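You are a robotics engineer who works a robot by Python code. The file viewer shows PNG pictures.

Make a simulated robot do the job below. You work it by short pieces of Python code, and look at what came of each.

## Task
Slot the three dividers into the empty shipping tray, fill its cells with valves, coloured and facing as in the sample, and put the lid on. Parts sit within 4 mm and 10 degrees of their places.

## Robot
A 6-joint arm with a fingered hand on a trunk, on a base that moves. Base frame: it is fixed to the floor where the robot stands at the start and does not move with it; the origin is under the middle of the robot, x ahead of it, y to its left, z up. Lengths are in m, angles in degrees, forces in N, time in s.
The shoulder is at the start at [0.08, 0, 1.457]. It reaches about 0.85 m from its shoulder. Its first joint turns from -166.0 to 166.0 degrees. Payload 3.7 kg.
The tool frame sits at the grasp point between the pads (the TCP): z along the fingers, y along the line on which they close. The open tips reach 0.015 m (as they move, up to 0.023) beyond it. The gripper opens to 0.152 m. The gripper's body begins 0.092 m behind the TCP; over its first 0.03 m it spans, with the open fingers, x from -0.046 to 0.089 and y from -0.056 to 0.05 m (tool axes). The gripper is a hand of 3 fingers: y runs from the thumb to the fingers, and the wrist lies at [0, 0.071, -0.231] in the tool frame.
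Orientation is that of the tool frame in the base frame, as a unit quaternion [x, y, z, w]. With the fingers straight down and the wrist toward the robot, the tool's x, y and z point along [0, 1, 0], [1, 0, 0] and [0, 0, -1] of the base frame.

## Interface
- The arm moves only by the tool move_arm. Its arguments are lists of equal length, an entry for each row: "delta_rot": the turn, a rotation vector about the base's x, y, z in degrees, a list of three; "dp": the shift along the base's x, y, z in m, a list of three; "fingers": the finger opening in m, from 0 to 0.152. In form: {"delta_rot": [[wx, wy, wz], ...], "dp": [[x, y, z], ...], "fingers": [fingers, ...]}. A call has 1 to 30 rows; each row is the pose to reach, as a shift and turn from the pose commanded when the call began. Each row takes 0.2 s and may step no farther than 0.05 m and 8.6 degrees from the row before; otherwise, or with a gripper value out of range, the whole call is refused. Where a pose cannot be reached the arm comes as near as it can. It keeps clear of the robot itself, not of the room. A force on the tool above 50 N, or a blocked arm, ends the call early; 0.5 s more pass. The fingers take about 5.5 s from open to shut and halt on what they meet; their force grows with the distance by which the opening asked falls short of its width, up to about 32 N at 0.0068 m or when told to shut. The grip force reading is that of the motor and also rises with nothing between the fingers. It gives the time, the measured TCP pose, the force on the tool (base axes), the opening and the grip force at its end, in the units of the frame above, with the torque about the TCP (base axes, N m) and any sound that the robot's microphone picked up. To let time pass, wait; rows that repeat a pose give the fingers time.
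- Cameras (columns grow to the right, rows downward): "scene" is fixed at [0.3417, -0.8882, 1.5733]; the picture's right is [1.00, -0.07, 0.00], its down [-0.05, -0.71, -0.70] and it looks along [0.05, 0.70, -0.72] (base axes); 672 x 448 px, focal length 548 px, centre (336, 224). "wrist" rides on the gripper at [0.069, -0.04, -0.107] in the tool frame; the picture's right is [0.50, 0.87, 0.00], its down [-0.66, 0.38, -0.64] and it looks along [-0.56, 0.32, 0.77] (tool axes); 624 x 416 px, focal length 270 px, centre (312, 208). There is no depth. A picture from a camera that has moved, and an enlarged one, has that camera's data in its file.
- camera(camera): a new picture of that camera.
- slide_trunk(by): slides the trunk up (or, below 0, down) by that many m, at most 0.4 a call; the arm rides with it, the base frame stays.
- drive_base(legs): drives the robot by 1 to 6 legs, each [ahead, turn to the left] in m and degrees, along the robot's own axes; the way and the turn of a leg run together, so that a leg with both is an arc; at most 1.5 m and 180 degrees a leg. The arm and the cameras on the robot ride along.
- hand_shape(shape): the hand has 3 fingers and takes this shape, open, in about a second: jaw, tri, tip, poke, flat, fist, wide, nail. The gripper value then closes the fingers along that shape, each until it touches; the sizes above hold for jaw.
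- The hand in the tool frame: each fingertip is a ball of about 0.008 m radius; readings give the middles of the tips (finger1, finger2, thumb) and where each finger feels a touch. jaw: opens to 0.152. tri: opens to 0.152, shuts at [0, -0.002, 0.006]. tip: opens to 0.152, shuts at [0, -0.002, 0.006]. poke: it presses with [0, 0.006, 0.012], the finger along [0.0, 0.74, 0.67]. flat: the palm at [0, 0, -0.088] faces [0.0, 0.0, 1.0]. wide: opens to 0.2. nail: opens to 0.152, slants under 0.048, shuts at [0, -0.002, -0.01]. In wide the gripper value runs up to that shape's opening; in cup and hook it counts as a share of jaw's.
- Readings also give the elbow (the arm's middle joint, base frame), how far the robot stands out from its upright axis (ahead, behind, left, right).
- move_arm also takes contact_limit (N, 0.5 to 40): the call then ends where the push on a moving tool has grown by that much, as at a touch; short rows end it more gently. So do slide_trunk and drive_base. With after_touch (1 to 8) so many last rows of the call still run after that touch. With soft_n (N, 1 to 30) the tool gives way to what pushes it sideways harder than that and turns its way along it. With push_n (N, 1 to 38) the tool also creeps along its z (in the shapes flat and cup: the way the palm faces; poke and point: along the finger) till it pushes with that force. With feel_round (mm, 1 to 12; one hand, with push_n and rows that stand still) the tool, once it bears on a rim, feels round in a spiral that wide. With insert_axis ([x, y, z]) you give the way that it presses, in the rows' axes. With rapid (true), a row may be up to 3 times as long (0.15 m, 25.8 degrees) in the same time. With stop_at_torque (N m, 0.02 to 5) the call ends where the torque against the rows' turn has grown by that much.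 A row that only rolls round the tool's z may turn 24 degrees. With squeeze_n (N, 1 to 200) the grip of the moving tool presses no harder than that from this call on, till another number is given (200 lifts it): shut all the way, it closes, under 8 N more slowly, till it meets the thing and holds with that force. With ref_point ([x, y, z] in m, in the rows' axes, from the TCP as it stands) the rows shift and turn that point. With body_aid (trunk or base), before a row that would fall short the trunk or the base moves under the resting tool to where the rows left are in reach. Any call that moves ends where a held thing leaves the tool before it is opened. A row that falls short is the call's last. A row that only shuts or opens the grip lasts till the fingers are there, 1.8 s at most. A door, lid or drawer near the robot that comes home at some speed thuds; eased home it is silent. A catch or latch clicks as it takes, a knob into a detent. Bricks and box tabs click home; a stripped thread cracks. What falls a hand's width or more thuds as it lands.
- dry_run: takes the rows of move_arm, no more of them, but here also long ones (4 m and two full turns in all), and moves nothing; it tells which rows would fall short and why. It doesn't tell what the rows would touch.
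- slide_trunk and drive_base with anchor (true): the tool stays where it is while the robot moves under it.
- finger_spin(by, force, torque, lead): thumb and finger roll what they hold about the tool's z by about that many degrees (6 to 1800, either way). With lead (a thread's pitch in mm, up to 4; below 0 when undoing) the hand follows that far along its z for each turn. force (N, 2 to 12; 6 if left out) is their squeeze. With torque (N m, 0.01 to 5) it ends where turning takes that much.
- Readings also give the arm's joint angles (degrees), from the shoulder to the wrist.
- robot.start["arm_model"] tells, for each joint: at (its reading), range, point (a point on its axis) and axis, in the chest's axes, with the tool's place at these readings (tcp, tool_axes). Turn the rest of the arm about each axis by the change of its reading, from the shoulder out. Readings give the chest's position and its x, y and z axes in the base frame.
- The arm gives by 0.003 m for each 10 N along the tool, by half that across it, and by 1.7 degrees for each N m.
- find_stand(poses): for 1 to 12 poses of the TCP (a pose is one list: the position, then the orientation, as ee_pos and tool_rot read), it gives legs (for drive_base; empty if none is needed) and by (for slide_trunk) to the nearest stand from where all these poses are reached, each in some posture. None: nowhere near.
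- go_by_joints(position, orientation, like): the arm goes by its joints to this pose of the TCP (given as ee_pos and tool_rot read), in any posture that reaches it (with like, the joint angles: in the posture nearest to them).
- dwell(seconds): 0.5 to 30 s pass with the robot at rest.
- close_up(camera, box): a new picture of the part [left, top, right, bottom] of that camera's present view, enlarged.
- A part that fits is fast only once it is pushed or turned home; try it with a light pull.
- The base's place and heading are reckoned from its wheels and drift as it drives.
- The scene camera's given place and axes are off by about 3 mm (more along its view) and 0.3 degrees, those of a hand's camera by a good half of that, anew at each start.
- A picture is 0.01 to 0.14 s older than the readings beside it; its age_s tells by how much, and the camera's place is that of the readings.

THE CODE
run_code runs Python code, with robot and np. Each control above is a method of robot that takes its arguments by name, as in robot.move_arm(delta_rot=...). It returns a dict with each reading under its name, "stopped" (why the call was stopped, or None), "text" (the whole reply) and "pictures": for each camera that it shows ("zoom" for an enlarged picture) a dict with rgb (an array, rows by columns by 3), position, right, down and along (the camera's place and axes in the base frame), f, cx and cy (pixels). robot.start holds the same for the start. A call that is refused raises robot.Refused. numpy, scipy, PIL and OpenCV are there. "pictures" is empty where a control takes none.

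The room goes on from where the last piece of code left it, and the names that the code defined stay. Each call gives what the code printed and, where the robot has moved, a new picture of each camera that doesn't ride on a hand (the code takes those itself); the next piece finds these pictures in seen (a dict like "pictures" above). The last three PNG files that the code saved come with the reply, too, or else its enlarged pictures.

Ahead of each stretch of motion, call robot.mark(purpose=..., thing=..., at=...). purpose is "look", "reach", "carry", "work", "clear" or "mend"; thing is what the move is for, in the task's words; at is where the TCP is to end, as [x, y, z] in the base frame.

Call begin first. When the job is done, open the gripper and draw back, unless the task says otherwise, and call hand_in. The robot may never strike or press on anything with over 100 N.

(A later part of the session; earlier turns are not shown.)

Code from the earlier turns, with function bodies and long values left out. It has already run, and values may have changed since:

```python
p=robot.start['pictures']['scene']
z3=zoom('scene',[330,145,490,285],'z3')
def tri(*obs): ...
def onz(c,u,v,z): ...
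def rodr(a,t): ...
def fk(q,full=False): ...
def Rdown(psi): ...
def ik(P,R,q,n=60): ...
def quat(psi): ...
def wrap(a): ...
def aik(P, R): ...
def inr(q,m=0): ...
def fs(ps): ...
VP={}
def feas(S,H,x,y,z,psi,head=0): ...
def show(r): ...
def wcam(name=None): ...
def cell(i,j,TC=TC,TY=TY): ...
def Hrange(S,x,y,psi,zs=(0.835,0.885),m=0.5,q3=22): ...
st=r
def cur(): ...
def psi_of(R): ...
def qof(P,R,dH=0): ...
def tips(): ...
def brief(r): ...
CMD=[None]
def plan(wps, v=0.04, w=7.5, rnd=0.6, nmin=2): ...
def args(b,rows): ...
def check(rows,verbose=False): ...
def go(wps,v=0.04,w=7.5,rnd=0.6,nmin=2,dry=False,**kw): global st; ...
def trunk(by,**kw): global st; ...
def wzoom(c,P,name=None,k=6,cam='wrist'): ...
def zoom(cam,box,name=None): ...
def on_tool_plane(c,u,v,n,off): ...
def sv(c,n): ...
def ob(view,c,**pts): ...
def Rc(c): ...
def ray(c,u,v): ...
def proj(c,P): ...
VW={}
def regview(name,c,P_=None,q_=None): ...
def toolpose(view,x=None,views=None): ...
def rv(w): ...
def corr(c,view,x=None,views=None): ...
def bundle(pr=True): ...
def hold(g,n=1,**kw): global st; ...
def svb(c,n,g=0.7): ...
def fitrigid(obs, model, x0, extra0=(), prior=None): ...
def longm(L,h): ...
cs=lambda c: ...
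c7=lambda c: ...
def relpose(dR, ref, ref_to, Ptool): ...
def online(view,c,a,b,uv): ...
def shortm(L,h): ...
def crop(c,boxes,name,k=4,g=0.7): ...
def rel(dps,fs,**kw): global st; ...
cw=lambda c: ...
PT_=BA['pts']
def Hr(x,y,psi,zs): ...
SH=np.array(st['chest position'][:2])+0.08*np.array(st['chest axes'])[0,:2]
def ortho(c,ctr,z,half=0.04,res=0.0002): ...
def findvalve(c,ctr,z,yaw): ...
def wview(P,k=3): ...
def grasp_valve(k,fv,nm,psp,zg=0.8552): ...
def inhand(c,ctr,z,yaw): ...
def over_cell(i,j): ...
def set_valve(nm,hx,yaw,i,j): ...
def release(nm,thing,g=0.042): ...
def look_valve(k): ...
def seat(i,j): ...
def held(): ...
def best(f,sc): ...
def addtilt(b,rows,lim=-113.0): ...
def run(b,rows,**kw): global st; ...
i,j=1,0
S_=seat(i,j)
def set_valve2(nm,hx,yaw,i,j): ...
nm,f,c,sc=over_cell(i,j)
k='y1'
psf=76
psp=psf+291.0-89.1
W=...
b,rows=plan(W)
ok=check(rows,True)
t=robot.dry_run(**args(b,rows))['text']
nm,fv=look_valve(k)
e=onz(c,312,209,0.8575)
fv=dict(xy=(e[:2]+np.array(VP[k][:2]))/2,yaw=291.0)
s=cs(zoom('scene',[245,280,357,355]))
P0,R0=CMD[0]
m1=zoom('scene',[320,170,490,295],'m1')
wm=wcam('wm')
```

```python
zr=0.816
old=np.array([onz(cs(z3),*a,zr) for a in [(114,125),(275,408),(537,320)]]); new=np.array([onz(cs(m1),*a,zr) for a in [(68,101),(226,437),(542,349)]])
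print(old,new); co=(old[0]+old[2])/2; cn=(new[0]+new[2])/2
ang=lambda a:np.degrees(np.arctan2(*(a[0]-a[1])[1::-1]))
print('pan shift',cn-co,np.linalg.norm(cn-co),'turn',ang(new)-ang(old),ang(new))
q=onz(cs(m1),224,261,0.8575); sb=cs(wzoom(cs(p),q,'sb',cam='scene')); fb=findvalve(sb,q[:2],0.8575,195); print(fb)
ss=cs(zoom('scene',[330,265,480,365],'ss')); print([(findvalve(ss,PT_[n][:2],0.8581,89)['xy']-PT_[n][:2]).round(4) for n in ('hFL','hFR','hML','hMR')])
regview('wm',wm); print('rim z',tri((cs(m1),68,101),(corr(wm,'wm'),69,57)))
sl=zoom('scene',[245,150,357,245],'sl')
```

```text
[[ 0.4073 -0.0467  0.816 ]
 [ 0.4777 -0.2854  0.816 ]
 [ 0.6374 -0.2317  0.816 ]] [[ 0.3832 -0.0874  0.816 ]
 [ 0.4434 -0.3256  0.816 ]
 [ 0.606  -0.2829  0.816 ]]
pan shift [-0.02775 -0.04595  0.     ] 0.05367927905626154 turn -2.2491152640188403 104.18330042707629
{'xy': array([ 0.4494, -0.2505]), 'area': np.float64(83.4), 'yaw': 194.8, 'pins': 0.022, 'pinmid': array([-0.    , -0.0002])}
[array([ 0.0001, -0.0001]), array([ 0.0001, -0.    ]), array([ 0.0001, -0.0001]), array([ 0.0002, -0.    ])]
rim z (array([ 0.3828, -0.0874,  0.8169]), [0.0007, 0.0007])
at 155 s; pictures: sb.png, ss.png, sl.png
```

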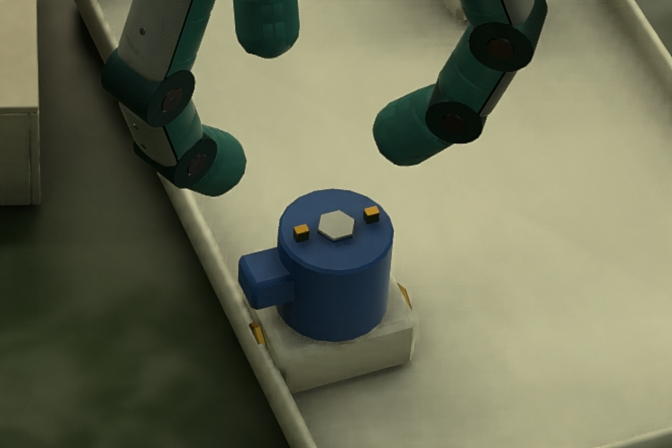

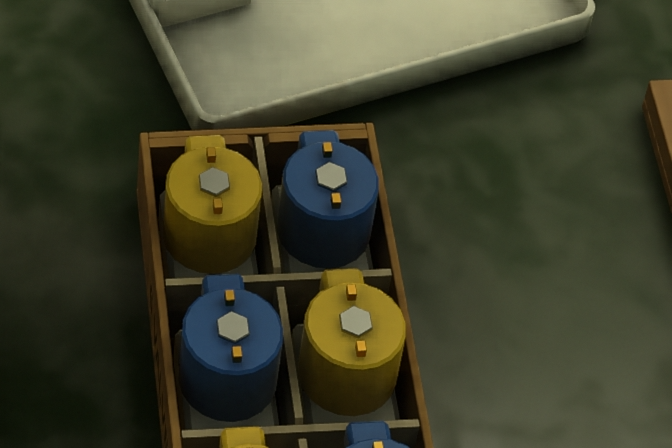

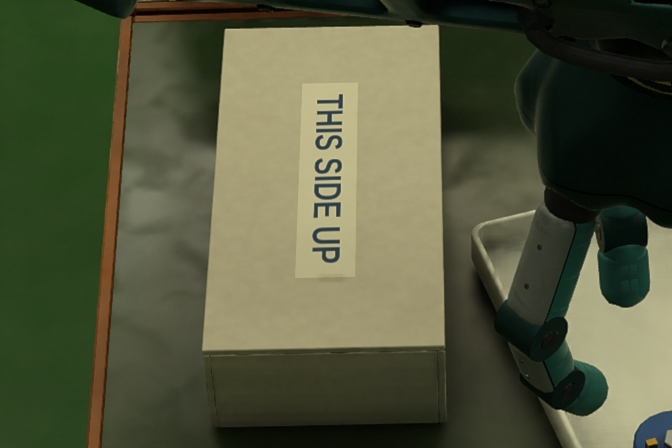

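```python
def grasp_valve(xy,yaw,nm,psp,zg=0.8555):
    Pt,Rt=VW[nm]; assert np.linalg.norm(Pt-cur()[0])<0.003 and np.linalg.norm(Pt[:2]-xy)<0.005
    dR=Rdown(psp)@Rt.T
    A,RA=relpose(dR,Pt,[xy[0],xy[1],zg],Pt)
    go([(A+[0,0,0.012],RA,0.046),(A,RA,0.046)],v=0.01,contact_limit=5)
    assert not st['stopped']
    hold(0.0,2,squeeze_n=15)
    nm2,c2=wview([xy[0],xy[1],0.8575]); sv(c2,'g'); print(VW[nm2][0])
k='b2'; VP[k]=(fb['xy'][0],fb['xy'][1],fb['yaw']); psf=189; psp=psf+fb['yaw']-89.1
print(qof([VP[k][0],VP[k][1],0.879],Rdown(psp)))
robot.mark(purpose='reach',thing='blue valve',at=[VP[k][0],VP[k][1],0.856])
W=[([VP[k][0]+0.001,VP[k][1],0.879],psp,0.046,0.012)]
b,rows=plan(W); ok=check(rows,True); t=robot.dry_run(**args(b,rows))['text']; print(t)
assert ok and t.startswith('every')
go(W)
nm,fv=look_valve(k)
```

```text
[   9.352215     15.52142764   71.96809319   30.99570758 -113.78067995
   53.13703202]
0 [ 0.441 -0.233  0.893] -80 [   9.   10.   83.   37. -110.   70.] 
1 [ 0.443 -0.237  0.89 ] -76 [   9.   11.   80.   36. -111.   66.] 
2 [ 0.447 -0.244  0.884] -71 [   9.   14.   76.   34. -113.   60.] 
3 [ 0.449 -0.248  0.881] -67 [   9.   15.   73.   32. -113.   55.] 
4 [ 0.45  -0.25   0.879] -65 [   9.   16.   72.   31. -114.   53.] 
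every row is in reach
fingertips at the last pose, as now bent (base frame): [[0.48, -0.254, 0.873], [0.43, -0.277, 0.873], [0.435, -0.223, 0.873]]
t 155.9 stop None P [ 0.4491 -0.2517  0.8782] psi -65.29 tilt [-0.19  0.31] F [0.0, -0.7, -0.5] T [-0.01, 0.02, -0.05] w 0.0464 gf 0.2 H 1.4756
  q [9.6, 15.8, 0.0, 71.4, 31.0, -113.8, 52.8] tips [[0.0276, 0.0161, 0.0061], [-0.0273, 0.0162, 0.0059], [-0.0002, -0.0308, 0.0062]] {"joints allow a turn about the tool's z of": [120.0, 0.0]}
b2 {'xy': array([ 0.4509, -0.2482]), 'area': np.float64(83.0), 'yaw': 195.0, 'pins': 0.0213, 'pinmid': array([0.0001, 0.0001]), 'z': np.float64(0.8623)} expected [  0.4494  -0.2505 194.8   ] tool [ 0.4497 -0.2519  0.8787]
at 156 s; pictures: scene, c.png
```

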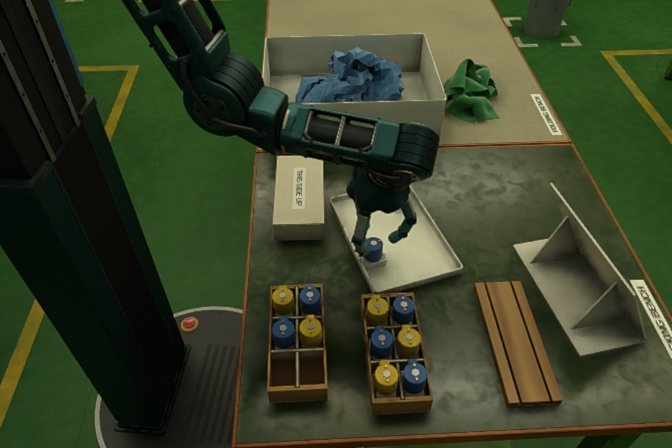

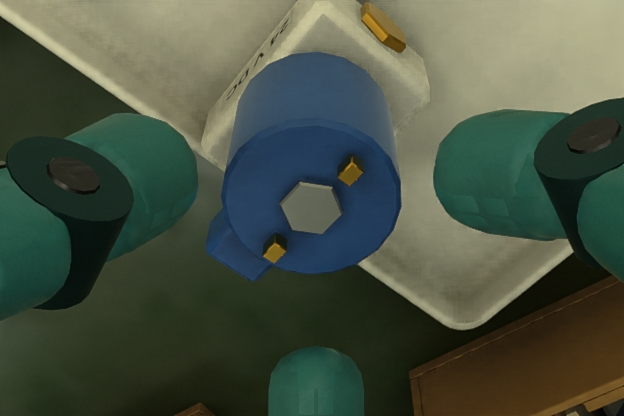

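```python
nm,cg=wview([VP[k][0],VP[k][1],0.8575]); e=onz(cg,311,209,0.8575); print(e)
assert np.linalg.norm(e[:2]-VP[k][:2])<0.003
grasp_valve((e[:2]+np.array(VP[k][:2]))/2,VP[k][2],nm,psp)
assert held()
i,j=1,-1; S_=seat(i,j); P0,R0=CMD[0]
W=[(P0+[0.004,0.001,0.004],R0,0.0,0.006),(P0+[0.007,0.002,0.020],R0,0.0,0.012),(P0+[0.010,0.002,0.070],psp-24,0.0,0.018),([S_[0]+0.003,S_[1]+0.001,0.926],psf,0.0,0.035),([S_[0]+0.002,S_[1],0.899],psf,0.0,0.012)]
b,rows=plan(W); print(len(rows),check(rows,True),robot.dry_run(**args(b,rows))['text'])
```

```text
[ 0.4491 -0.2506  0.8575]
t 157.3 stop None P [ 0.4479 -0.2492  0.856 ] psi -65.29 tilt [ 0.3  -0.29] F [-0.6, -0.8, -0.2] T [-0.02, 0.02, 0.0] w 0.0464 gf 0.0 H 1.4756
  q [9.0, 15.9, 0.0, 66.3, 29.8, -108.7, 50.5] tips [[0.0276, 0.0161, 0.0061], [-0.0273, 0.0162, 0.0059], [-0.0002, -0.0308, 0.0062]] {"joints allow a turn about the tool's z of": [120.0, -20.0]}
t 159.0 stop None P [ 0.4478 -0.2491  0.8559] psi -65.29 tilt [ 0.43 -0.37] F [0.4, 0.2, 1.1] T [-0.01, -0.03, 0.0] w 0.0288 gf 10.2 H 1.4756
  q [9.1, 15.8, 0.0, 66.4, 29.8, -108.7, 50.4] tips [[0.0192, 0.011, 0.0066], [-0.02, 0.0125, 0.0066], [-0.0007, -0.0219, 0.0045]] {'mean force': [0.35, 0.04, 0.18], 'touch': [[0.0139, 0.0086, 0.0066], [-0.0154, 0.0093, 0.0061], [0.0009, -0.0149, 0.0059]], "joints allow a turn about the tool's z of": [120.0, -20.0]}
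[ 0.44911926 -0.24929011  0.85603403]
0 [ 0.451 -0.249  0.857] -65 [   9.   16.   66.   30. -109.   51.] 
1 [ 0.454 -0.248  0.862] -65 [   9.   17.   67.   30. -110.   51.] 
2 [ 0.456 -0.247  0.872] -66 [   9.   16.   69.   31. -111.   53.] 
3 [ 0.457 -0.247  0.886] -70 [   9.   15.   74.   33. -112.   59.] 
4 [ 0.458 -0.247  0.901] -77 [  10.   14.   79.   36. -112.   67.] 
5 [ 0.459 -0.248  0.916] -85 [  11.   13.   84.   39. -111.   75.] 
6 [ 0.454 -0.257  0.924] -92 [  13.   11.   88.   40. -109.   81.] 
7 [ 0.444 -0.275  0.926] -99 [  16.    9.   91.   41. -108.   85.] 
8 [ 0.433 -0.296  0.926] -107 [  21.    8.   93.   41. -106.   87.] 
9 [ 0.421 -0.316  0.926] -114 [  25.    6.   95.   41. -105.   90.] 
10 [ 0.41  -0.336  0.926] -122 [  29.    5.   96.   41. -103.   93.] 
11 [ 0.399 -0.357  0.926] -129 [  33.    4.   97.   41. -101.   95.] 
12 [ 0.387 -0.377  0.926] -136 [ 37.   4.  98.  41. -99.  98.] 
13 [ 0.376 -0.397  0.926] -144 [ 41.   4.  98.  40. -97. 100.] 
14 [ 0.364 -0.418  0.926] -151 [ 45.   4.  98.  40. -94. 103.] 
15 [ 0.353 -0.438  0.926] -158 [ 48.   4.  98.  39. -92. 106.] 
16 [ 0.342 -0.458  0.926] -166 [ 51.   4.  97.  38. -89. 109.] 
17 [ 0.335 -0.47   0.921] -170 [ 53.   4.  96.  38. -87. 110.] 
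18 [ 0.333 -0.473  0.911] -171 [ 54.   5.  94.  38. -85. 109.] 
19 [ 0.333 -0.474  0.903] -171 [ 54.   5.  92.  38. -84. 108.] 
20 [ 0.332 -0.474  0.899] -171 [ 54.   5.  91.  38. -83. 108.] 
21 True every row is in reach
fingertips at the last pose, as now bent (base frame): [[0.323, -0.495, 0.892], [0.315, -0.456, 0.893], [0.351, -0.471, 0.894]]
at 159 s; pictures: scene, g.png
```

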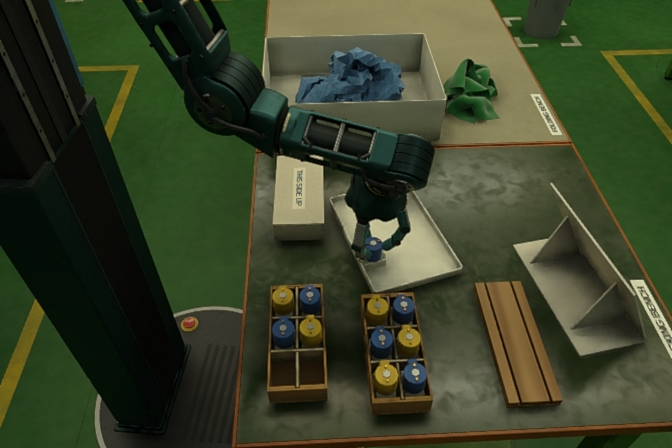

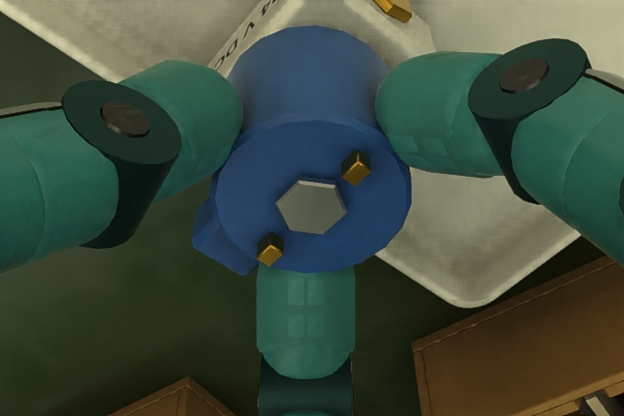

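```python
robot.mark(purpose='carry',thing='blue valve',at=[S_[0],S_[1],0.856])
go(W)
nm,f,c,sc=over_cell(i,j); hx,yw=best(f,sc); print(hx,yw)
```

```text
t 163.7 stop None P [ 0.3302 -0.4746  0.8989] psi -170.83 tilt [0.16 0.01] F [-0.4, 0.5, -1.7] T [0.02, 0.0, -0.01] w 0.029 gf 15.2 H 1.4756
  q [54.4, 4.5, 0.0, 91.1, 38.2, -83.1, 107.2] tips [[0.0194, 0.0106, 0.0061], [-0.02, 0.0125, 0.0066], [-0.0007, -0.0219, 0.0045]] {'touch': [[0.0138, 0.0088, 0.0061], [-0.0149, 0.0087, 0.0062], [0.0009, -0.015, 0.0046]], "joints allow a turn about the tool's z of": [50.0, -60.0]}
in hand {'xy': array([ 0.3288, -0.4738]), 'area': np.float64(83.7), 'yaw': 89.3, 'pins': 0.0221, 'pinmid': array([ 0., -0.]), 'z': np.float64(0.9006)} tool [ 0.3302 -0.474   0.8986] seat [ 0.3305 -0.4737]
scene {'xy': array([ 0.3288, -0.4746]), 'area': np.float64(83.2), 'yaw': 89.1, 'pins': 0.0221, 'pinmid': array([-0.0001, -0.    ])}
[ 0.3288  -0.47428  0.9006 ] 89.19999999999999
at 164 s; pictures: scene, c.png, sc.png
```

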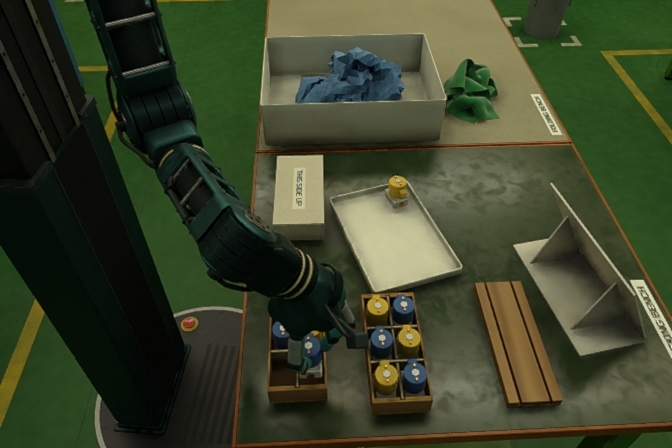

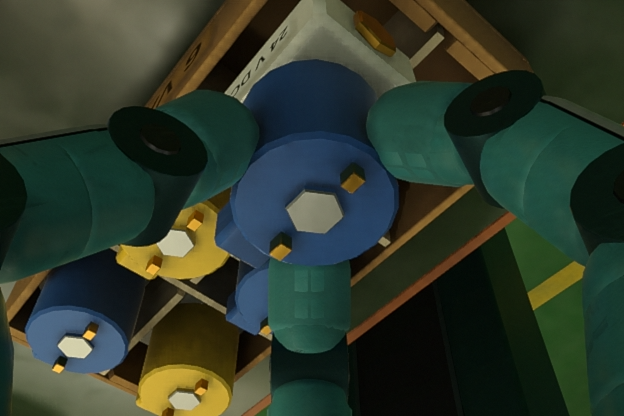

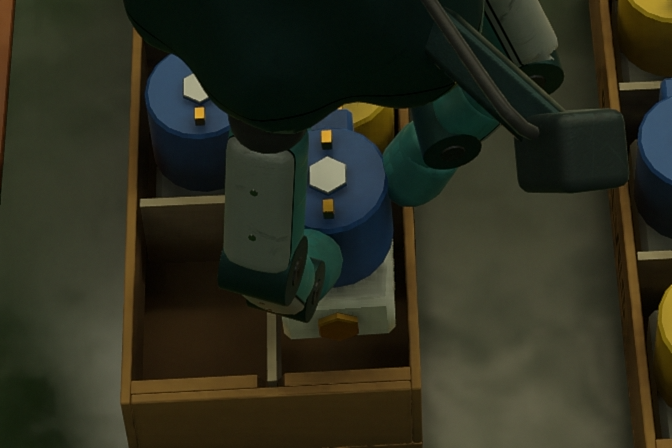

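```python
print('base edge',onz(sc,340,335.5,hx[2]-0.054))
assert np.linalg.norm(hx[:2]-seat(i,j))<0.005
set_valve2(nm,hx+[0.0008,0,0],yw,i,j)
nm,f,c,sc=over_cell(i,j); hx,yw=best(f,sc); print(hx[:2]-seat(i,j),hx[2])
q=onz(cs(p),398.5,181,0.8575); sy=cs(wzoom(cs(p),q,'sy',cam='scene')); fy=findvalve(sy,q[:2],0.8575,289); print(fy)
```

```text
base edge [ 0.3297 -0.4949  0.8466]
t 166.0 stop None P [ 0.3316 -0.473   0.8636] psi -170.83 tilt [0.16 0.01] F [-0.4, -0.1, -1.2] T [0.0, 0.01, 0.02] w 0.029 gf 14.9 H 1.4756
  q [54.2, 5.1, 0.0, 82.7, 39.0, -76.9, 102.4] tips [[0.0194, 0.0106, 0.0061], [-0.02, 0.0125, 0.0066], [-0.0007, -0.0219, 0.0045]] {'touch': [[0.0139, 0.0094, 0.0058], [-0.0145, 0.0094, 0.0064], [-0.0005, -0.0151, 0.005]], "joints allow a turn about the tool's z of": [50.0, -80.0]}
in hand {'xy': array([ 0.3306, -0.4732]), 'area': np.float64(83.2), 'yaw': 89.6, 'pins': 0.0222, 'pinmid': array([ 0.0001, -0.0002]), 'z': np.float64(0.866)} tool [ 0.3317 -0.4733  0.8635] seat [ 0.3305 -0.4737]
scene {'xy': array([ 0.3296, -0.4738]), 'area': np.float64(83.3), 'yaw': 89.4, 'pins': 0.0221, 'pinmid': array([-0.0001, -0.0001])}
err [ 0.00087911 -0.00015394]
t 167.9 stop stopped in row 6: the force on the tool changed by as much as was asked; the commanded pose now lies on the row's line, as far along as the tool got P [ 0.3338 -0.4733  0.8555] psi -170.83 tilt [0.16 0.01] F [0.5, 0.6, 0.6] T [-0.01, 0.04, 0.01] w 0.0289 gf 15.1 H 1.4756
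  q [53.9, 5.4, 0.0, 80.6, 39.2, -75.3, 101.5] tips [[0.0194, 0.0106, 0.0061], [-0.02, 0.0125, 0.0066], [-0.0007, -0.0219, 0.0045]] {'touch': [[0.0139, 0.0094, 0.0061], [-0.0152, 0.009, 0.0056], [0.0, -0.0148, 0.0048]], "joints allow a turn about the tool's z of": [50.0, -110.0], 'stopped in row 6': "the force on the tool changed by as much as was asked; the commanded pose now lies on the row's line, as far along as the tool got"}
in hand {'xy': array([ 0.3326, -0.4728]), 'area': np.float64(82.5), 'yaw': 89.5, 'pins': 0.0221, 'pinmid': array([ 0.    , -0.0001]), 'z': np.float64(0.8586)} tool [ 0.3336 -0.473   0.856 ] seat [ 0.3305 -0.4737]
scene {'xy': array([ 0.3315, -0.4739]), 'area': np.float64(82.2), 'yaw': 89.1, 'pins': 0.0218, 'pinmid': array([-0.    , -0.0001])}
[0.00102089 0.00025394] 0.8586
{'xy': array([ 0.5163, -0.0911]), 'area': np.float64(82.5), 'yaw': 289.3, 'pins': 0.0219, 'pinmid': array([ 0.0002, -0.    ])}
at 168 s; pictures: scene, c.png, sc.png, sy.png
```

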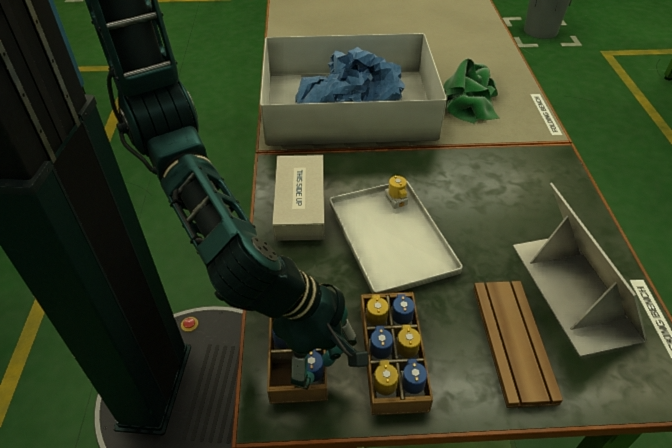

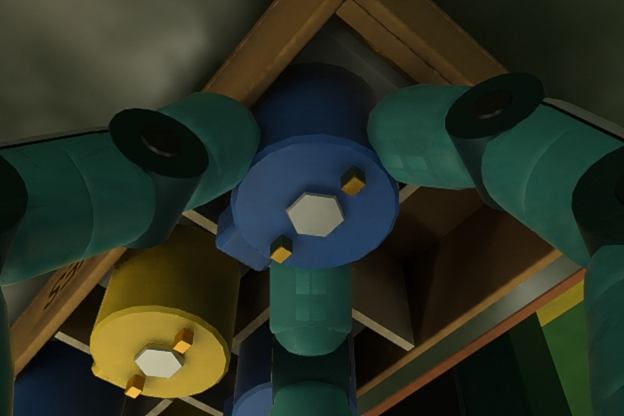

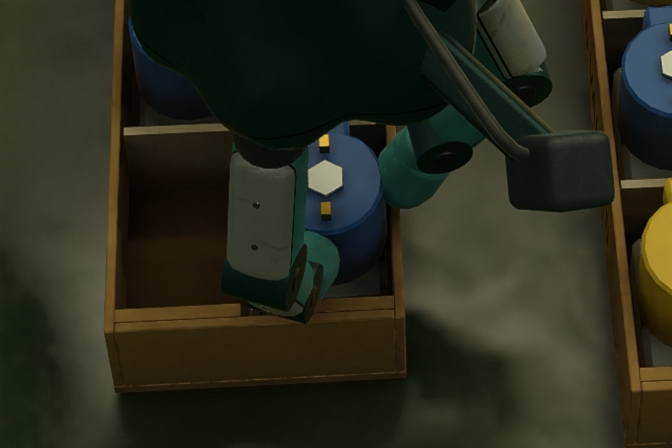

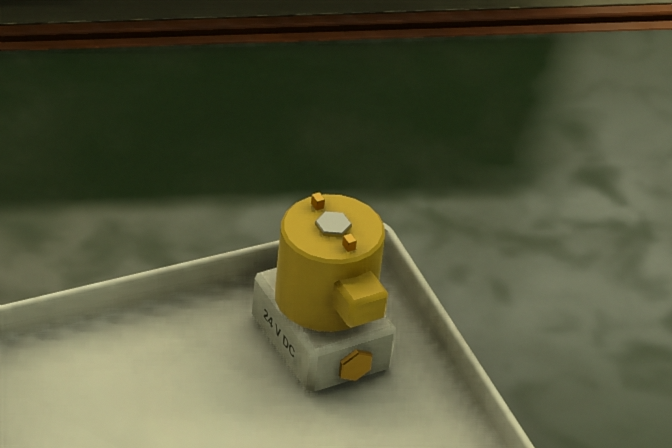

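```python
release(nm,'blue valve',0.044)
k='y1'; VP[k]=(fy['xy'][0],fy['xy'][1],fy['yaw']); psf=109; psp=psf+fy['yaw']-89.1
print(qof([VP[k][0],VP[k][1],0.855],Rdown(psp)))
robot.mark(purpose='reach',thing='yellow valve',at=[VP[k][0],VP[k][1],0.856])
P0,R0=CMD[0]
W=[(P0+[0,0,0.036],R0,0.046,0.015),([VP[k][0]-0.005,VP[k][1]-0.01,0.894],psp-3,0.046),([VP[k][0]+0.001,VP[k][1],0.879],psp,0.046,0.015)]
b,rows=plan(W); ok=check(rows); t=robot.dry_run(**args(b,rows))['text']; print(t)
assert ok and t.startswith('every')
go(W)
nm,cg=wview([VP[k][0],VP[k][1],0.8575]); sv(cg,'cg'); print(proj(cg,[VP[k][0],VP[k][1],0.8575]),VW[nm][0])
```

```text
t 169.2 stop None P [ 0.3334 -0.4731  0.8555] psi -170.83 tilt [0.16 0.01] F [-0.3, 0.2, 0.4] T [0.03, 0.0, 0.03] w 0.0424 gf 0.0 H 1.4756
  q [54.0, 5.4, 0.0, 80.5, 39.3, -75.3, 101.4] tips [[0.0278, 0.015, 0.0058], [-0.0259, 0.015, 0.006], [-0.0005, -0.0298, 0.0056]] {'mean force': [0.11, -0.08, 0.32], "joints allow a turn about the tool's z of": [50.0, -110.0]}
[-15.05751031  33.55047827  35.86622628  32.703579   -93.32153288
  51.87758487]
every row is in reach
fingertips at the last pose, as now bent (base frame): [[0.546, -0.086, 0.873], [0.505, -0.12, 0.873], [0.497, -0.069, 0.873]]
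t 174.0 stop None P [ 0.5178 -0.0904  0.8799] psi -50.85 tilt [0.03 0.25] F [0.1, -0.3, 0.3] T [0.0, 0.05, 0.0] w 0.0446 gf 0.1 H 1.4756
  q [-15.0, 30.1, 0.0, 47.9, 33.4, -100.5, 56.6] tips [[0.0278, 0.015, 0.0058], [-0.027, 0.0162, 0.0055], [-0.0005, -0.0328, 0.0066]] {"joints allow a turn about the tool's z of": [110.0, -50.0]}
[312.06004813 207.90648961] [ 0.51748204 -0.09054386  0.88033041]
at 174 s; pictures: scene, cg.png
```

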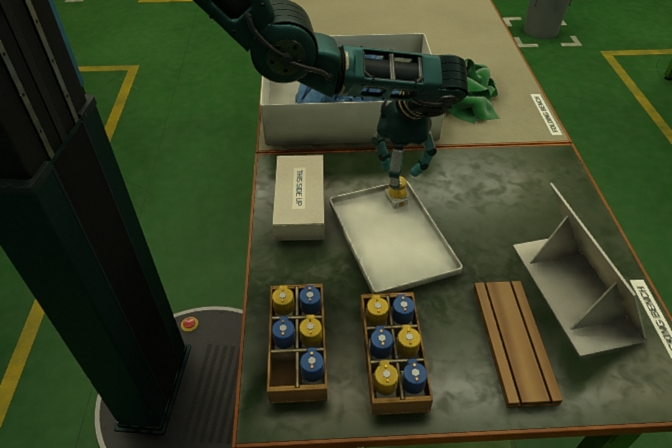

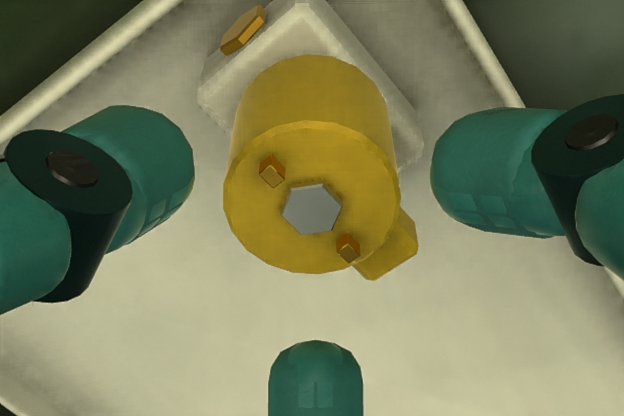

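```python
e=onz(cg,311,210,0.8575); print(e)
assert np.linalg.norm(e[:2]-VP[k][:2])<0.003
grasp_valve((e[:2]+np.array(VP[k][:2]))/2,VP[k][2],nm,psp)
assert held()
i,j=-1,-1; S_=seat(i,j); P0,R0=CMD[0]
def pol(d,phi,z): return [SH[0]+d*np.cos(np.radians(phi)),SH[1]+d*np.sin(np.radians(phi)),z]
W1=[(P0+[0,0,0.026],R0,0.0,0.014),(pol(0.412,8,0.886),368,0.0),(pol(0.408,2,0.892),402,0.0),(pol(0.385,-6,0.925),428,0.0,0.03),([S_[0]+0.002,S_[1]+0.001,0.926],psf,0.0,0.04),([S_[0]+0.001,S_[1],0.899],psf,0.0,0.012)]
b,rows=plan(W1,w=7.8); print(len(rows)); ok=check(rows,True); print(robot.dry_run(**args(b,rows))['text'])
```

```text
[ 0.5159 -0.0915  0.8575]
t 175.5 stop None P [ 0.5143 -0.0918  0.854 ] psi -50.85 tilt [-0.07 -0.15] F [-0.7, -0.1, -0.8] T [0.02, -0.02, -0.02] w 0.0446 gf 0.0 H 1.4756
  q [-15.0, 33.0, 0.0, 36.5, 32.6, -93.4, 52.0] tips [[0.0278, 0.015, 0.0058], [-0.027, 0.0162, 0.0055], [-0.0005, -0.0328, 0.0066]] {"joints allow a turn about the tool's z of": [110.0, -20.0]}
t 176.9 stop None P [ 0.5143 -0.0917  0.8539] psi -50.85 tilt [-0.07 -0.15] F [0.1, 0.5, 0.6] T [0.02, 0.01, 0.01] w 0.0281 gf 15.4 H 1.4756
  q [-14.9, 33.0, 0.0, 36.6, 32.6, -93.4, 52.0] tips [[0.0206, 0.0119, 0.006], [-0.0178, 0.0109, 0.0054], [-0.0002, -0.0219, 0.0064]] {'mean force': [0.01, 0.14, 0.27], 'touch': [[0.0161, 0.0091, 0.0052], [-0.0138, 0.007, 0.0065], [0.0009, -0.0164, 0.0066]], "joints allow a turn about the tool's z of": [110.0, -20.0]}
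[ 0.51498694 -0.09220556  0.85443746]
30
0 [ 0.516 -0.092  0.859] -51 [-15.  33.  38.  33. -95.  53.] 
1 [ 0.516 -0.092  0.868] -51 [-15.  31.  43.  33. -98.  54.] 
2 [ 0.516 -0.094  0.878] -49 [ -15.   31.   46.   32. -101.   54.] 
3 [ 0.517 -0.098  0.881] -42 [ -15.   32.   45.   30. -104.   49.] 
4 [ 0.517 -0.104  0.882] -35 [ -15.   34.   41.   26. -106.   42.] 
5 [ 0.518 -0.11   0.882] -27 [ -15.   36.   38.   22. -107.   34.] 
6 [ 0.518 -0.116  0.883] -20 [ -16.   38.   35.   18. -108.   27.] 
7 [ 0.519 -0.122  0.884] -12 [ -16.   39.   32.   13. -109.   19.] 
8 [ 0.52  -0.127  0.885] -5 [ -16.   40.   30.    8. -109.   12.] 
9 [ 0.52  -0.133  0.886] 3 [ -17.   40.   30.    3. -110.    5.] 
10 [ 0.521 -0.141  0.886] 10 [ -17.   40.   31.   -2. -111.   -3.] 
11 [ 0.521 -0.15   0.888] 18 [ -17.   39.   34.   -7. -112.  -10.] 
12 [ 0.521 -0.16   0.889] 26 [ -17.   37.   37.  -12. -113.  -18.] 
13 [ 0.521 -0.169  0.89 ] 33 [ -17.   35.   42.  -17. -113.  -27.] 
14 [ 0.519 -0.18   0.893] 41 [ -16.   33.   47.  -22. -113.  -36.] 
15 [ 0.514 -0.194  0.9  ] 48 [ -16.   29.   55.  -28. -114.  -46.] 
16 [ 0.507 -0.209  0.91 ] 56 [ -15.   25.   64.  -32. -113.  -57.] 
17 [ 0.499 -0.226  0.919] 63 [ -13.   21.   72.  -36. -112.  -67.] 
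18 [ 0.484 -0.248  0.924] 70 [ -11.   17.   80.  -39. -109.  -77.] 
19 [ 0.46  -0.276  0.925] 75 [  -7.   11.   88.  -41. -105.  -86.] 
20 [ 0.435 -0.305  0.925] 80 [  -2.    6.   95.  -41. -100.  -95.] 
21 [ 0.409 -0.335  0.925] 85 [   4.    2.  100.  -40.  -94. -104.] 
22 [ 0.384 -0.364  0.926] 90 [  11.   -2.  104.  -37.  -87. -114.] 
23 [ 0.359 -0.393  0.926] 95 [  19.   -4.  107.  -33.  -80. -124.] 
24 [ 0.333 -0.423  0.926] 100 [  29.   -6.  109.  -27.  -73. -137.] 
25 [ 0.309 -0.451  0.925] 105 [  38.   -7.  109.  -19.  -67. -150.] 
26 [ 0.294 -0.469  0.921] 108 [  44.   -6.  108.  -13.  -64. -159.] 
27 [ 0.29  -0.473  0.911] 109 [  45.   -6.  106.  -12.  -61. -161.] 
28 [ 0.29  -0.473  0.903] 109 [  45.   -6.  104.  -13.  -60. -160.] 
29 [ 0.29  -0.473  0.899] 109 [  45.   -6.  103.  -13.  -59. -160.] 
every row is in reach
fingertips at the last pose, as now bent (base frame): [[0.264, -0.469, 0.893], [0.302, -0.458, 0.893], [0.295, -0.495, 0.893]]
at 177 s; pictures: scene, g.png
```

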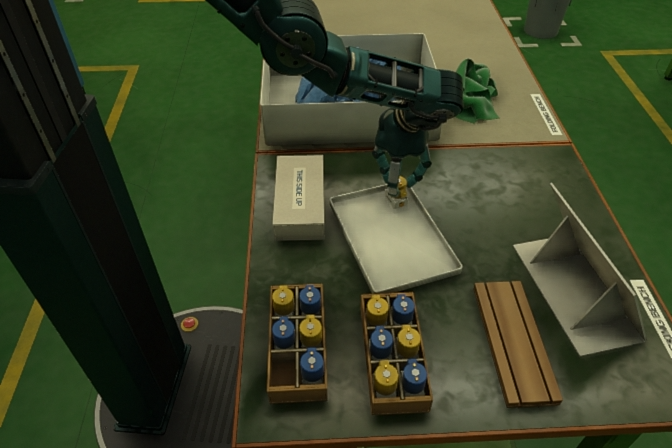

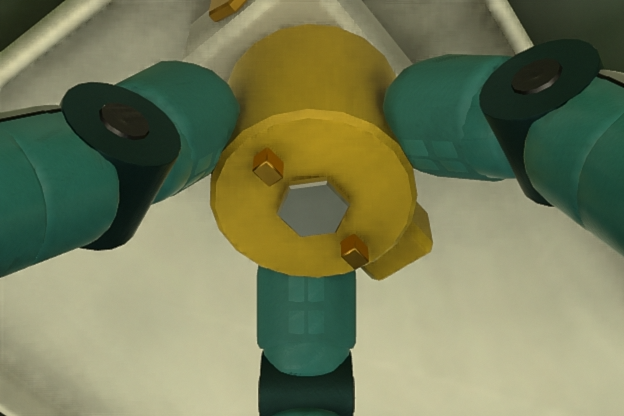

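```python
robot.mark(purpose='carry',thing='yellow valve',at=[S_[0],S_[1],0.855])
go(W1,w=7.8)
nm,f,c,sc=over_cell(i,j); hx,yw=best(f,sc); print(hx,yw)
```

```text
t 183.4 stop None P [ 0.2889 -0.4753  0.8998] psi 108.76 tilt [ 0.04 -0.23] F [0.9, 0.0, -0.5] T [0.04, -0.02, -0.03] w 0.0282 gf 15.0 H 1.4756
  q [45.5, -6.3, 0.0, 103.2, -12.7, -58.6, -160.3] tips [[0.0203, 0.0114, 0.0056], [-0.0178, 0.0109, 0.0054], [-0.0002, -0.0219, 0.0064]] {'touch': [[0.0168, 0.0092, 0.0066], [-0.0139, 0.0065, 0.0065], [0.0011, -0.0164, 0.0054]], "joints allow a turn about the tool's z of": [100.0, 0.0]}
in hand {'xy': array([ 0.2878, -0.4755]), 'area': np.float64(83.0), 'yaw': 88.2, 'pins': 0.0222, 'pinmid': array([-0., -0.]), 'z': np.float64(0.904)} tool [ 0.2893 -0.4749  0.8996] seat [ 0.2887 -0.4731]
scene {'xy': array([ 0.291 , -0.4762]), 'area': np.float64(192.8), 'yaw': 91.3, 'pins': 0.021, 'pinmid': array([-0.004 , -0.0001])}
[ 0.2878 -0.4755  0.904 ] 88.2
at 183 s; pictures: scene, c.png, sc.png
```

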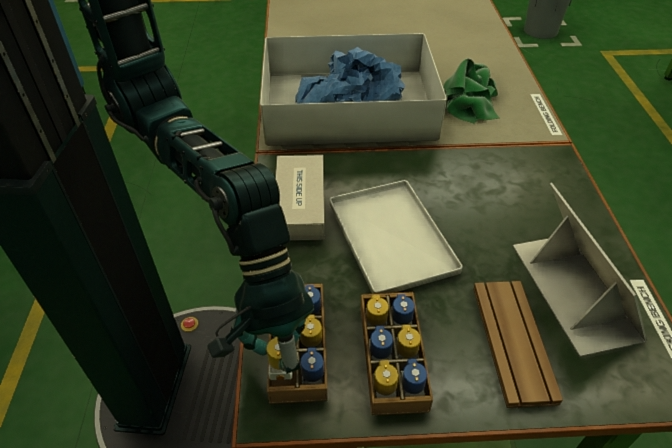

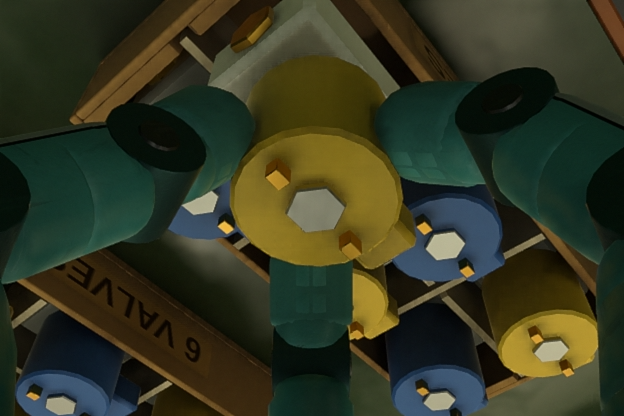

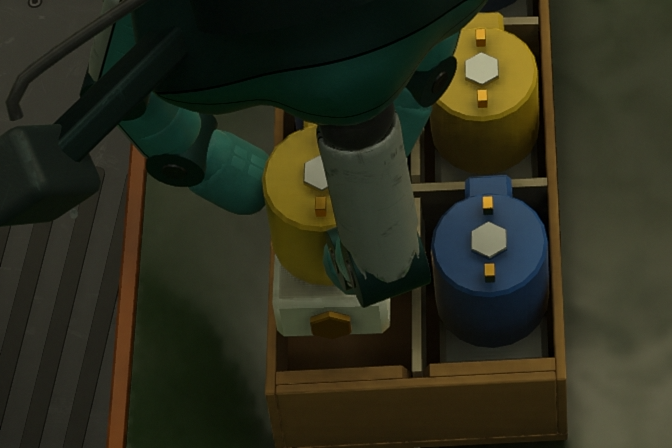

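```python
print('base edge',onz(sc,331,335,hx[2]-0.054),'mid-left by wrist',onz(c,445,245,0.8581))
assert np.linalg.norm(hx[:2]-seat(i,j))<0.005
set_valve2(nm,hx+[0.0005,0,0],yw,i,j)
nm,f,c,sc=over_cell(i,j); hx,yw=best(f,sc); print(hx[:2]-seat(i,j),hx[2])
m2=zoom('scene',[315,170,502,295],'m2')
```

```text
base edge [ 0.2856 -0.4964  0.85  ] mid-left by wrist [ 0.291  -0.4148  0.8581]
t 185.9 stop None P [ 0.2874 -0.4717  0.8615] psi 109.81 tilt [ 0.13 -0.09] F [-0.3, -0.1, -0.2] T [-0.03, -0.01, -0.02] w 0.0281 gf 15.6 H 1.4756
  q [45.3, -6.4, 0.0, 94.9, -13.4, -50.3, -159.0] tips [[0.0203, 0.0114, 0.0056], [-0.0178, 0.0109, 0.0054], [-0.0002, -0.0219, 0.0064]] {'touch': [[0.0159, 0.0095, 0.0061], [-0.0146, 0.0079, 0.0058], [0.0009, -0.0173, 0.0057]], "joints allow a turn about the tool's z of": [120.0, 0.0]}
in hand {'xy': array([ 0.2869, -0.4716]), 'area': np.float64(82.6), 'yaw': 89.1, 'pins': 0.0222, 'pinmid': array([ 0., -0.]), 'z': np.float64(0.8655)} tool [ 0.2883 -0.4711  0.8611] seat [ 0.2887 -0.4731]
scene {'xy': array([ 0.2857, -0.4722]), 'area': np.float64(55.7), 'yaw': 86.3, 'pins': 0.0195, 'pinmid': array([-0.0035, -0.0001])}
err [ 0.00178404 -0.00147196]
t 187.6 stop stopped in row 6: the force on the tool changed by as much as was asked; the commanded pose now lies on the row's line, as far along as the tool got P [ 0.2888 -0.4725  0.8532] psi 109.81 tilt [ 0.13 -0.09] F [0.1, -0.4, -0.5] T [-0.03, -0.02, 0.02] w 0.0282 gf 14.9 H 1.4756
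  q [45.3, -5.8, 0.0, 92.7, -13.8, -48.7, -158.5] tips [[0.0203, 0.0114, 0.0056], [-0.0178, 0.0109, 0.0054], [-0.0002, -0.0219, 0.0064]] {'touch': [[0.0162, 0.0096, 0.0065], [-0.0142, 0.0071, 0.0055], [0.0016, -0.0159, 0.0057]], "joints allow a turn about the tool's z of": [130.0, 0.0], 'stopped in row 6': "the force on the tool changed by as much as was asked; the commanded pose now lies on the row's line, as far along as the tool got"}
in hand {'xy': array([ 0.2887, -0.4722]), 'area': np.float64(83.4), 'yaw': 89.0, 'pins': 0.0222, 'pinmid': array([ 0., -0.]), 'z': np.float64(0.8574)} tool [ 0.2899 -0.472   0.8534] seat [ 0.2887 -0.4731]
scene {'xy': array([ 0.2871, -0.4737]), 'area': np.float64(57.6), 'yaw': 86.8, 'pins': 0.019, 'pinmid': array([-0.0036, -0.0001])}
[1.59608939e-05 8.71958521e-04] 0.8574
at 188 s; pictures: scene, c.png, sc.png, m2.png
```

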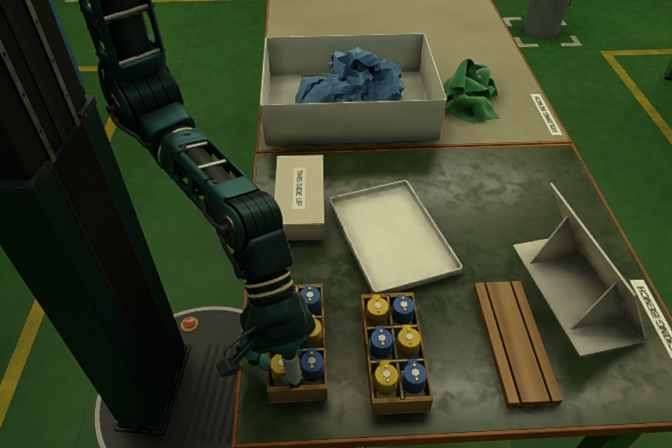

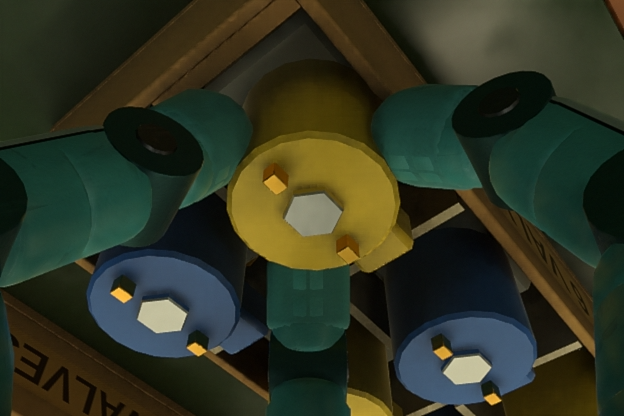

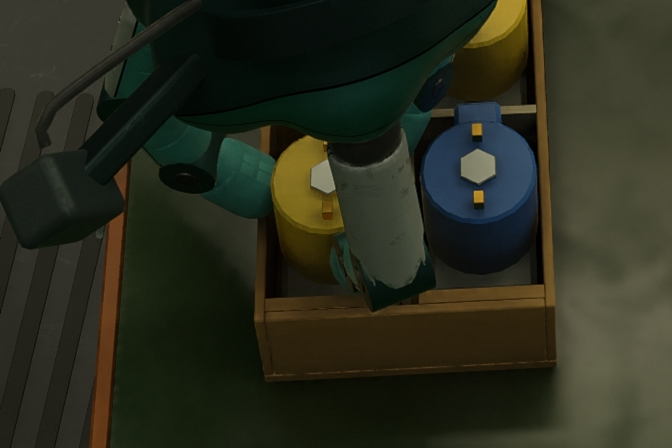

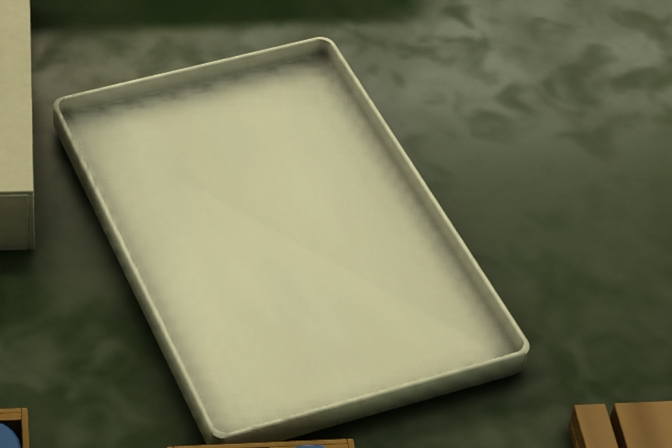

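```python
CMD[0]=(VW[nm][0].copy(),VW[nm][1].copy())
robot.mark(purpose='clear',thing='yellow valve',at=(CMD[0][0]+[0,0,0.036]).round(4).tolist())
rel([[0,0,0.001],[0,0,0.001]],[0.043,0.043])
pc=np.mean([onz(cs(m2),*a,0.8165) for a in [(55,101),(216,437),(528,349),(329,39)]],0); print(pc,co)
assert np.linalg.norm(pc[:2]-cn[:2])<0.005
print(qof([pc[0],pc[1],0.815],Rdown(125)),qof([co[0],co[1],0.815],Rdown(127)))
robot.mark(purpose='mend',thing='valve pan',at=[pc[0],pc[1],0.819])
P0,R0=CMD[0]
W=[(P0+[0,0,0.036],R0,0.046,0.015),([0.47,-0.22,0.89],122,0.046),([pc[0],pc[1],0.86],125,0.046,0.025),([pc[0],pc[1],0.828],125,0.046,0.015)]
b,rows=plan(W); ok=check(rows); t=robot.dry_run(**args(b,rows))['text']; print(t)
assert ok and t.startswith('every')
go(W)
sA=zoom('scene',[245,275,357,350],'sA'); sB=zoom('scene',[245,335,357,410],'sB')
for a in ((-1,1),(1,1),(-1,0),(1,0),(-1,-1),(1,-1)):
    g=findvalve(cs(sA if a[1]>=0 else sB),seat(*a),0.8581,89); print(a,(g['xy']-seat(*a)).round(4),g['yaw'],g['area'])
```

```text
t 188.5 stop None P [ 0.2905 -0.473   0.8542] psi 109.81 tilt [ 0.13 -0.09] F [0.3, -0.4, -0.2] T [0.0, 0.01, -0.01] w 0.0362 gf 0.1 H 1.4756
  q [45.3, -5.8, 0.0, 92.9, -13.7, -48.9, -158.5] tips [[0.0246, 0.0145, 0.0065], [-0.0233, 0.0134, 0.0064], [0.0, -0.0275, 0.0067]] {"joints allow a turn about the tool's z of": [130.0, 0.0]}
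[ 0.4941   -0.186125  0.8165  ] [ 0.52235 -0.1392   0.816  ]
[-19.91322838  11.7517412   62.93380089 -41.2507918  -63.03710385
 -98.37423713] [-25.83722514  19.82106301  50.60112077 -42.98302164 -62.38628582
 -92.0324228 ]
every row is in reach
fingertips at the last pose, as now bent (base frame): [[0.466, -0.19, 0.823], [0.506, -0.163, 0.822], [0.51, -0.21, 0.821]]
t 192.4 stop None P [ 0.4939 -0.1878  0.8287] psi 124.80 tilt [-0.36  0.01] F [0.2, 0.8, 0.5] T [-0.03, -0.01, 0.0] w 0.0435 gf 0.1 H 1.4756
  q [-19.7, 10.9, 0.0, 67.3, -40.0, -65.8, -101.1] tips [[0.0269, 0.0147, 0.0058], [-0.0275, 0.0164, 0.0061], [-0.0003, -0.0303, 0.0066]] {"joints allow a turn about the tool's z of": [90.0, -50.0]}
(-1, 1) [-0.0005  0.0007] 88.9 82.7
(1, 1) [ 0.0014 -0.0005] 89.3 81.7
(-1, 0) [ 0.0009 -0.0014] 89.8 82.7
(1, 0) [ 0.0008 -0.0009] 89.1 83.2
(-1, -1) [-0.0005 -0.0003] 89.0 82.6
(1, -1) [0.0015 0.0001] 89.0 82.1
at 192 s; pictures: scene, sA.png, sB.png
```

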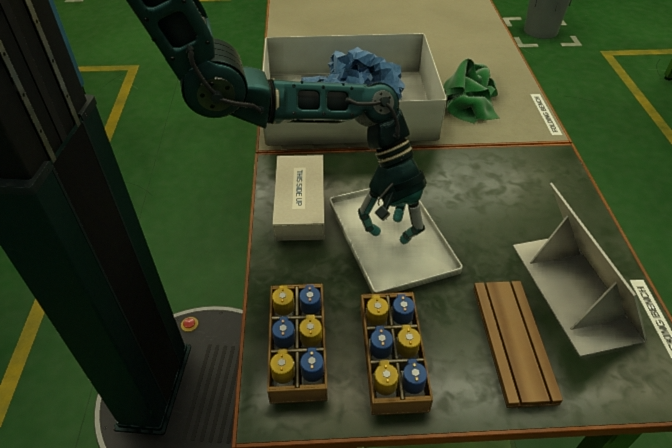

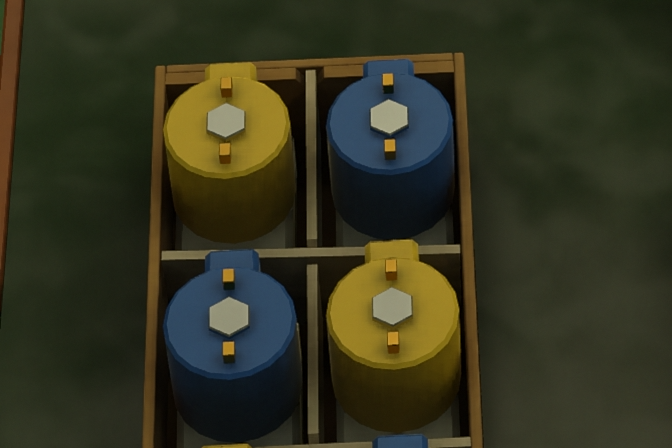

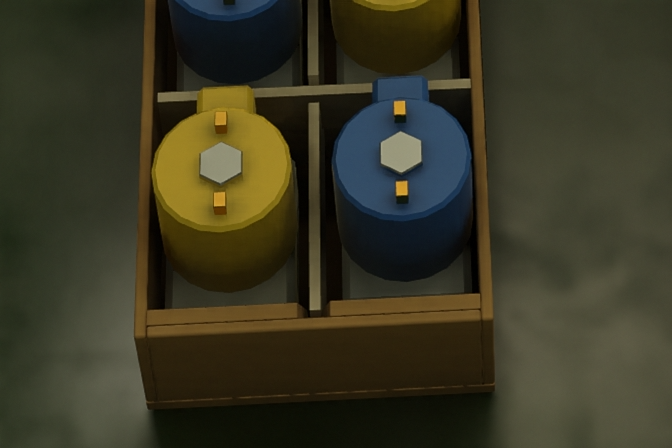

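```python
robot.mark(purpose='mend',thing='valve pan',at=[co[0],co[1],0.819])
go([([pc[0],pc[1],0.812],125,0.046)],v=0.003,contact_limit=4)
assert st['stopped'] and 0.812<st['ee_pos'][2]<0.824
dxy=(co-pc)[:2]; n=12; sp=np.minimum(1,np.minimum(np.arange(1,n+1),np.arange(n,0,-1))/3.); u=np.r_[0,0,np.cumsum(sp)/sp.sum()]
st=robot.move_arm(dp=[[dxy[0]*a,dxy[1]*a,0] for a in u],delta_rot=[[0,0,2.2*a] for a in u],fingers=[0.046]*len(u),push_n=6); CMD[0]=None; brief(st)
m3=zoom('scene',[330,145,490,285],'m3')
```

```text
t 194.2 stop stopped in row 6: the force on the tool changed by as much as was asked; the commanded pose now lies on the row's line, as far along as the tool got P [ 0.4936 -0.1876  0.8203] psi 124.80 tilt [-0.36  0.01] F [0.5, -0.2, 1.0] T [0.01, -0.01, -0.02] w 0.0447 gf 0.1 H 1.4756
  q [-19.7, 11.6, 0.0, 64.2, -40.7, -64.0, -99.5] tips [[0.0269, 0.0147, 0.0058], [-0.0275, 0.0164, 0.0061], [-0.0003, -0.0317, 0.0059]] {'touch': [None, [-0.0276, 0.0115, 0.0158], None], "joints allow a turn about the tool's z of": [70.0, -50.0], 'stopped in row 6': "the force on the tool changed by as much as was asked; the commanded pose now lies on the row's line, as far along as the tool got"}
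t 197.4 stop None P [ 0.523  -0.1409  0.8194] psi 126.83 tilt [-0.22 -0.07] F [-0.9, -0.9, 5.7] T [0.13, 0.02, 0.04] w 0.0445 gf 0.0 H 1.4767
  q [-25.7, 19.6, 0.0, 51.9, -42.5, -63.3, -93.1] tips [[0.0268, 0.0164, 0.0061], [-0.0255, 0.0149, 0.0065], [-0.0003, -0.0317, 0.0059]] {'touch': [[0.0257, 0.0161, 0.0159], [-0.0254, 0.014, 0.0161], None], "joints allow a turn about the tool's z of": [40.0, -50.0]}
at 197 s; pictures: scene, m3.png
```

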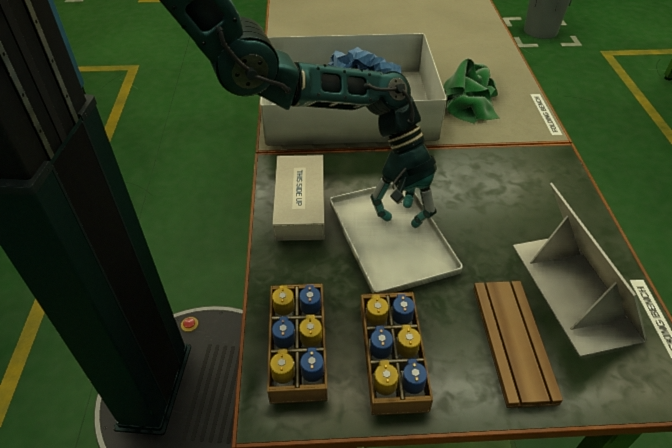

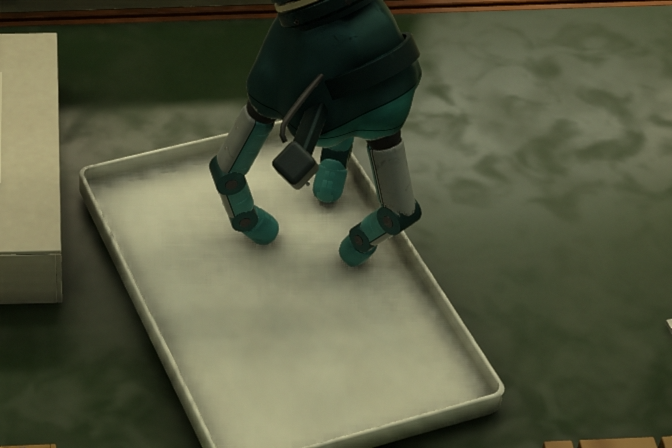

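```python
C4=np.array([onz(cs(m2),*a,0.8165) for a in [(55,101),(216,437),(528,349),(329,39)]]); print(C4, onz(cs(m3),82,171,0.8165),onz(cs(m3),503,390,0.8165))
ex=np.array([np.cos(np.radians(14.2)),np.sin(np.radians(14.2))]); ey=np.array([-ex[1],ex[0]])
ball=C4[3,:2]-0.009*ex-0.009*ey
P0,R0=cur(); off=tips()[1,:2]-P0[:2]; T1=ball-off; T2=T1+dxy+np.array([-0.003,0.001]); print(T1,T2)
z=P0[2]+0.0028   # commanded height lies about 1.5 mm under the present one
W=[([P0[0],P0[1]+0.004,z],R0,0.046,0.006),([T1[0],T1[1],z],R0,0.046,0.010),([T2[0],T2[1],z],R0,0.046,0.006)]
b,rows=plan(W); ok=check(rows); t=robot.dry_run(**args(b,rows))['text']; print(len(rows),t,qof(rows[-1][0],rows[-1][1]))
```

```text
[[ 0.3829 -0.0879  0.8165]
 [ 0.4445 -0.3261  0.8165]
 [ 0.6051 -0.2833  0.8165]
 [ 0.5439 -0.0472  0.8165]] [ 0.3839 -0.0887  0.8165] [ 0.6056 -0.2821  0.8165]
[ 0.52588276 -0.08533277] [ 0.55113276 -0.03740777]
13 [ 0.543 -0.052  0.822] 127 None BAD
14 [ 0.546 -0.047  0.822] 127 None BAD
15 [ 0.549 -0.042  0.822] 127 None BAD
16 [ 0.55  -0.039  0.822] 127 None BAD
17 [ 0.551 -0.037  0.822] 127 None BAD
18 would fall short: row 15, 16, 17, 18 (row 15: the arm is stretched; short by 0.006 m and 0.0 degrees; the last pose is in reach with the trunk moved by -0.1 m; with body_aid the robot looks for a place from which the rows are in reach)
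fingertips at the last pose, as now bent (base frame): [[0.52, -0.04, 0.814], [0.562, -0.009, 0.814], [0.57, -0.062, 0.814]] None
at 197 s; pictures: scene
```

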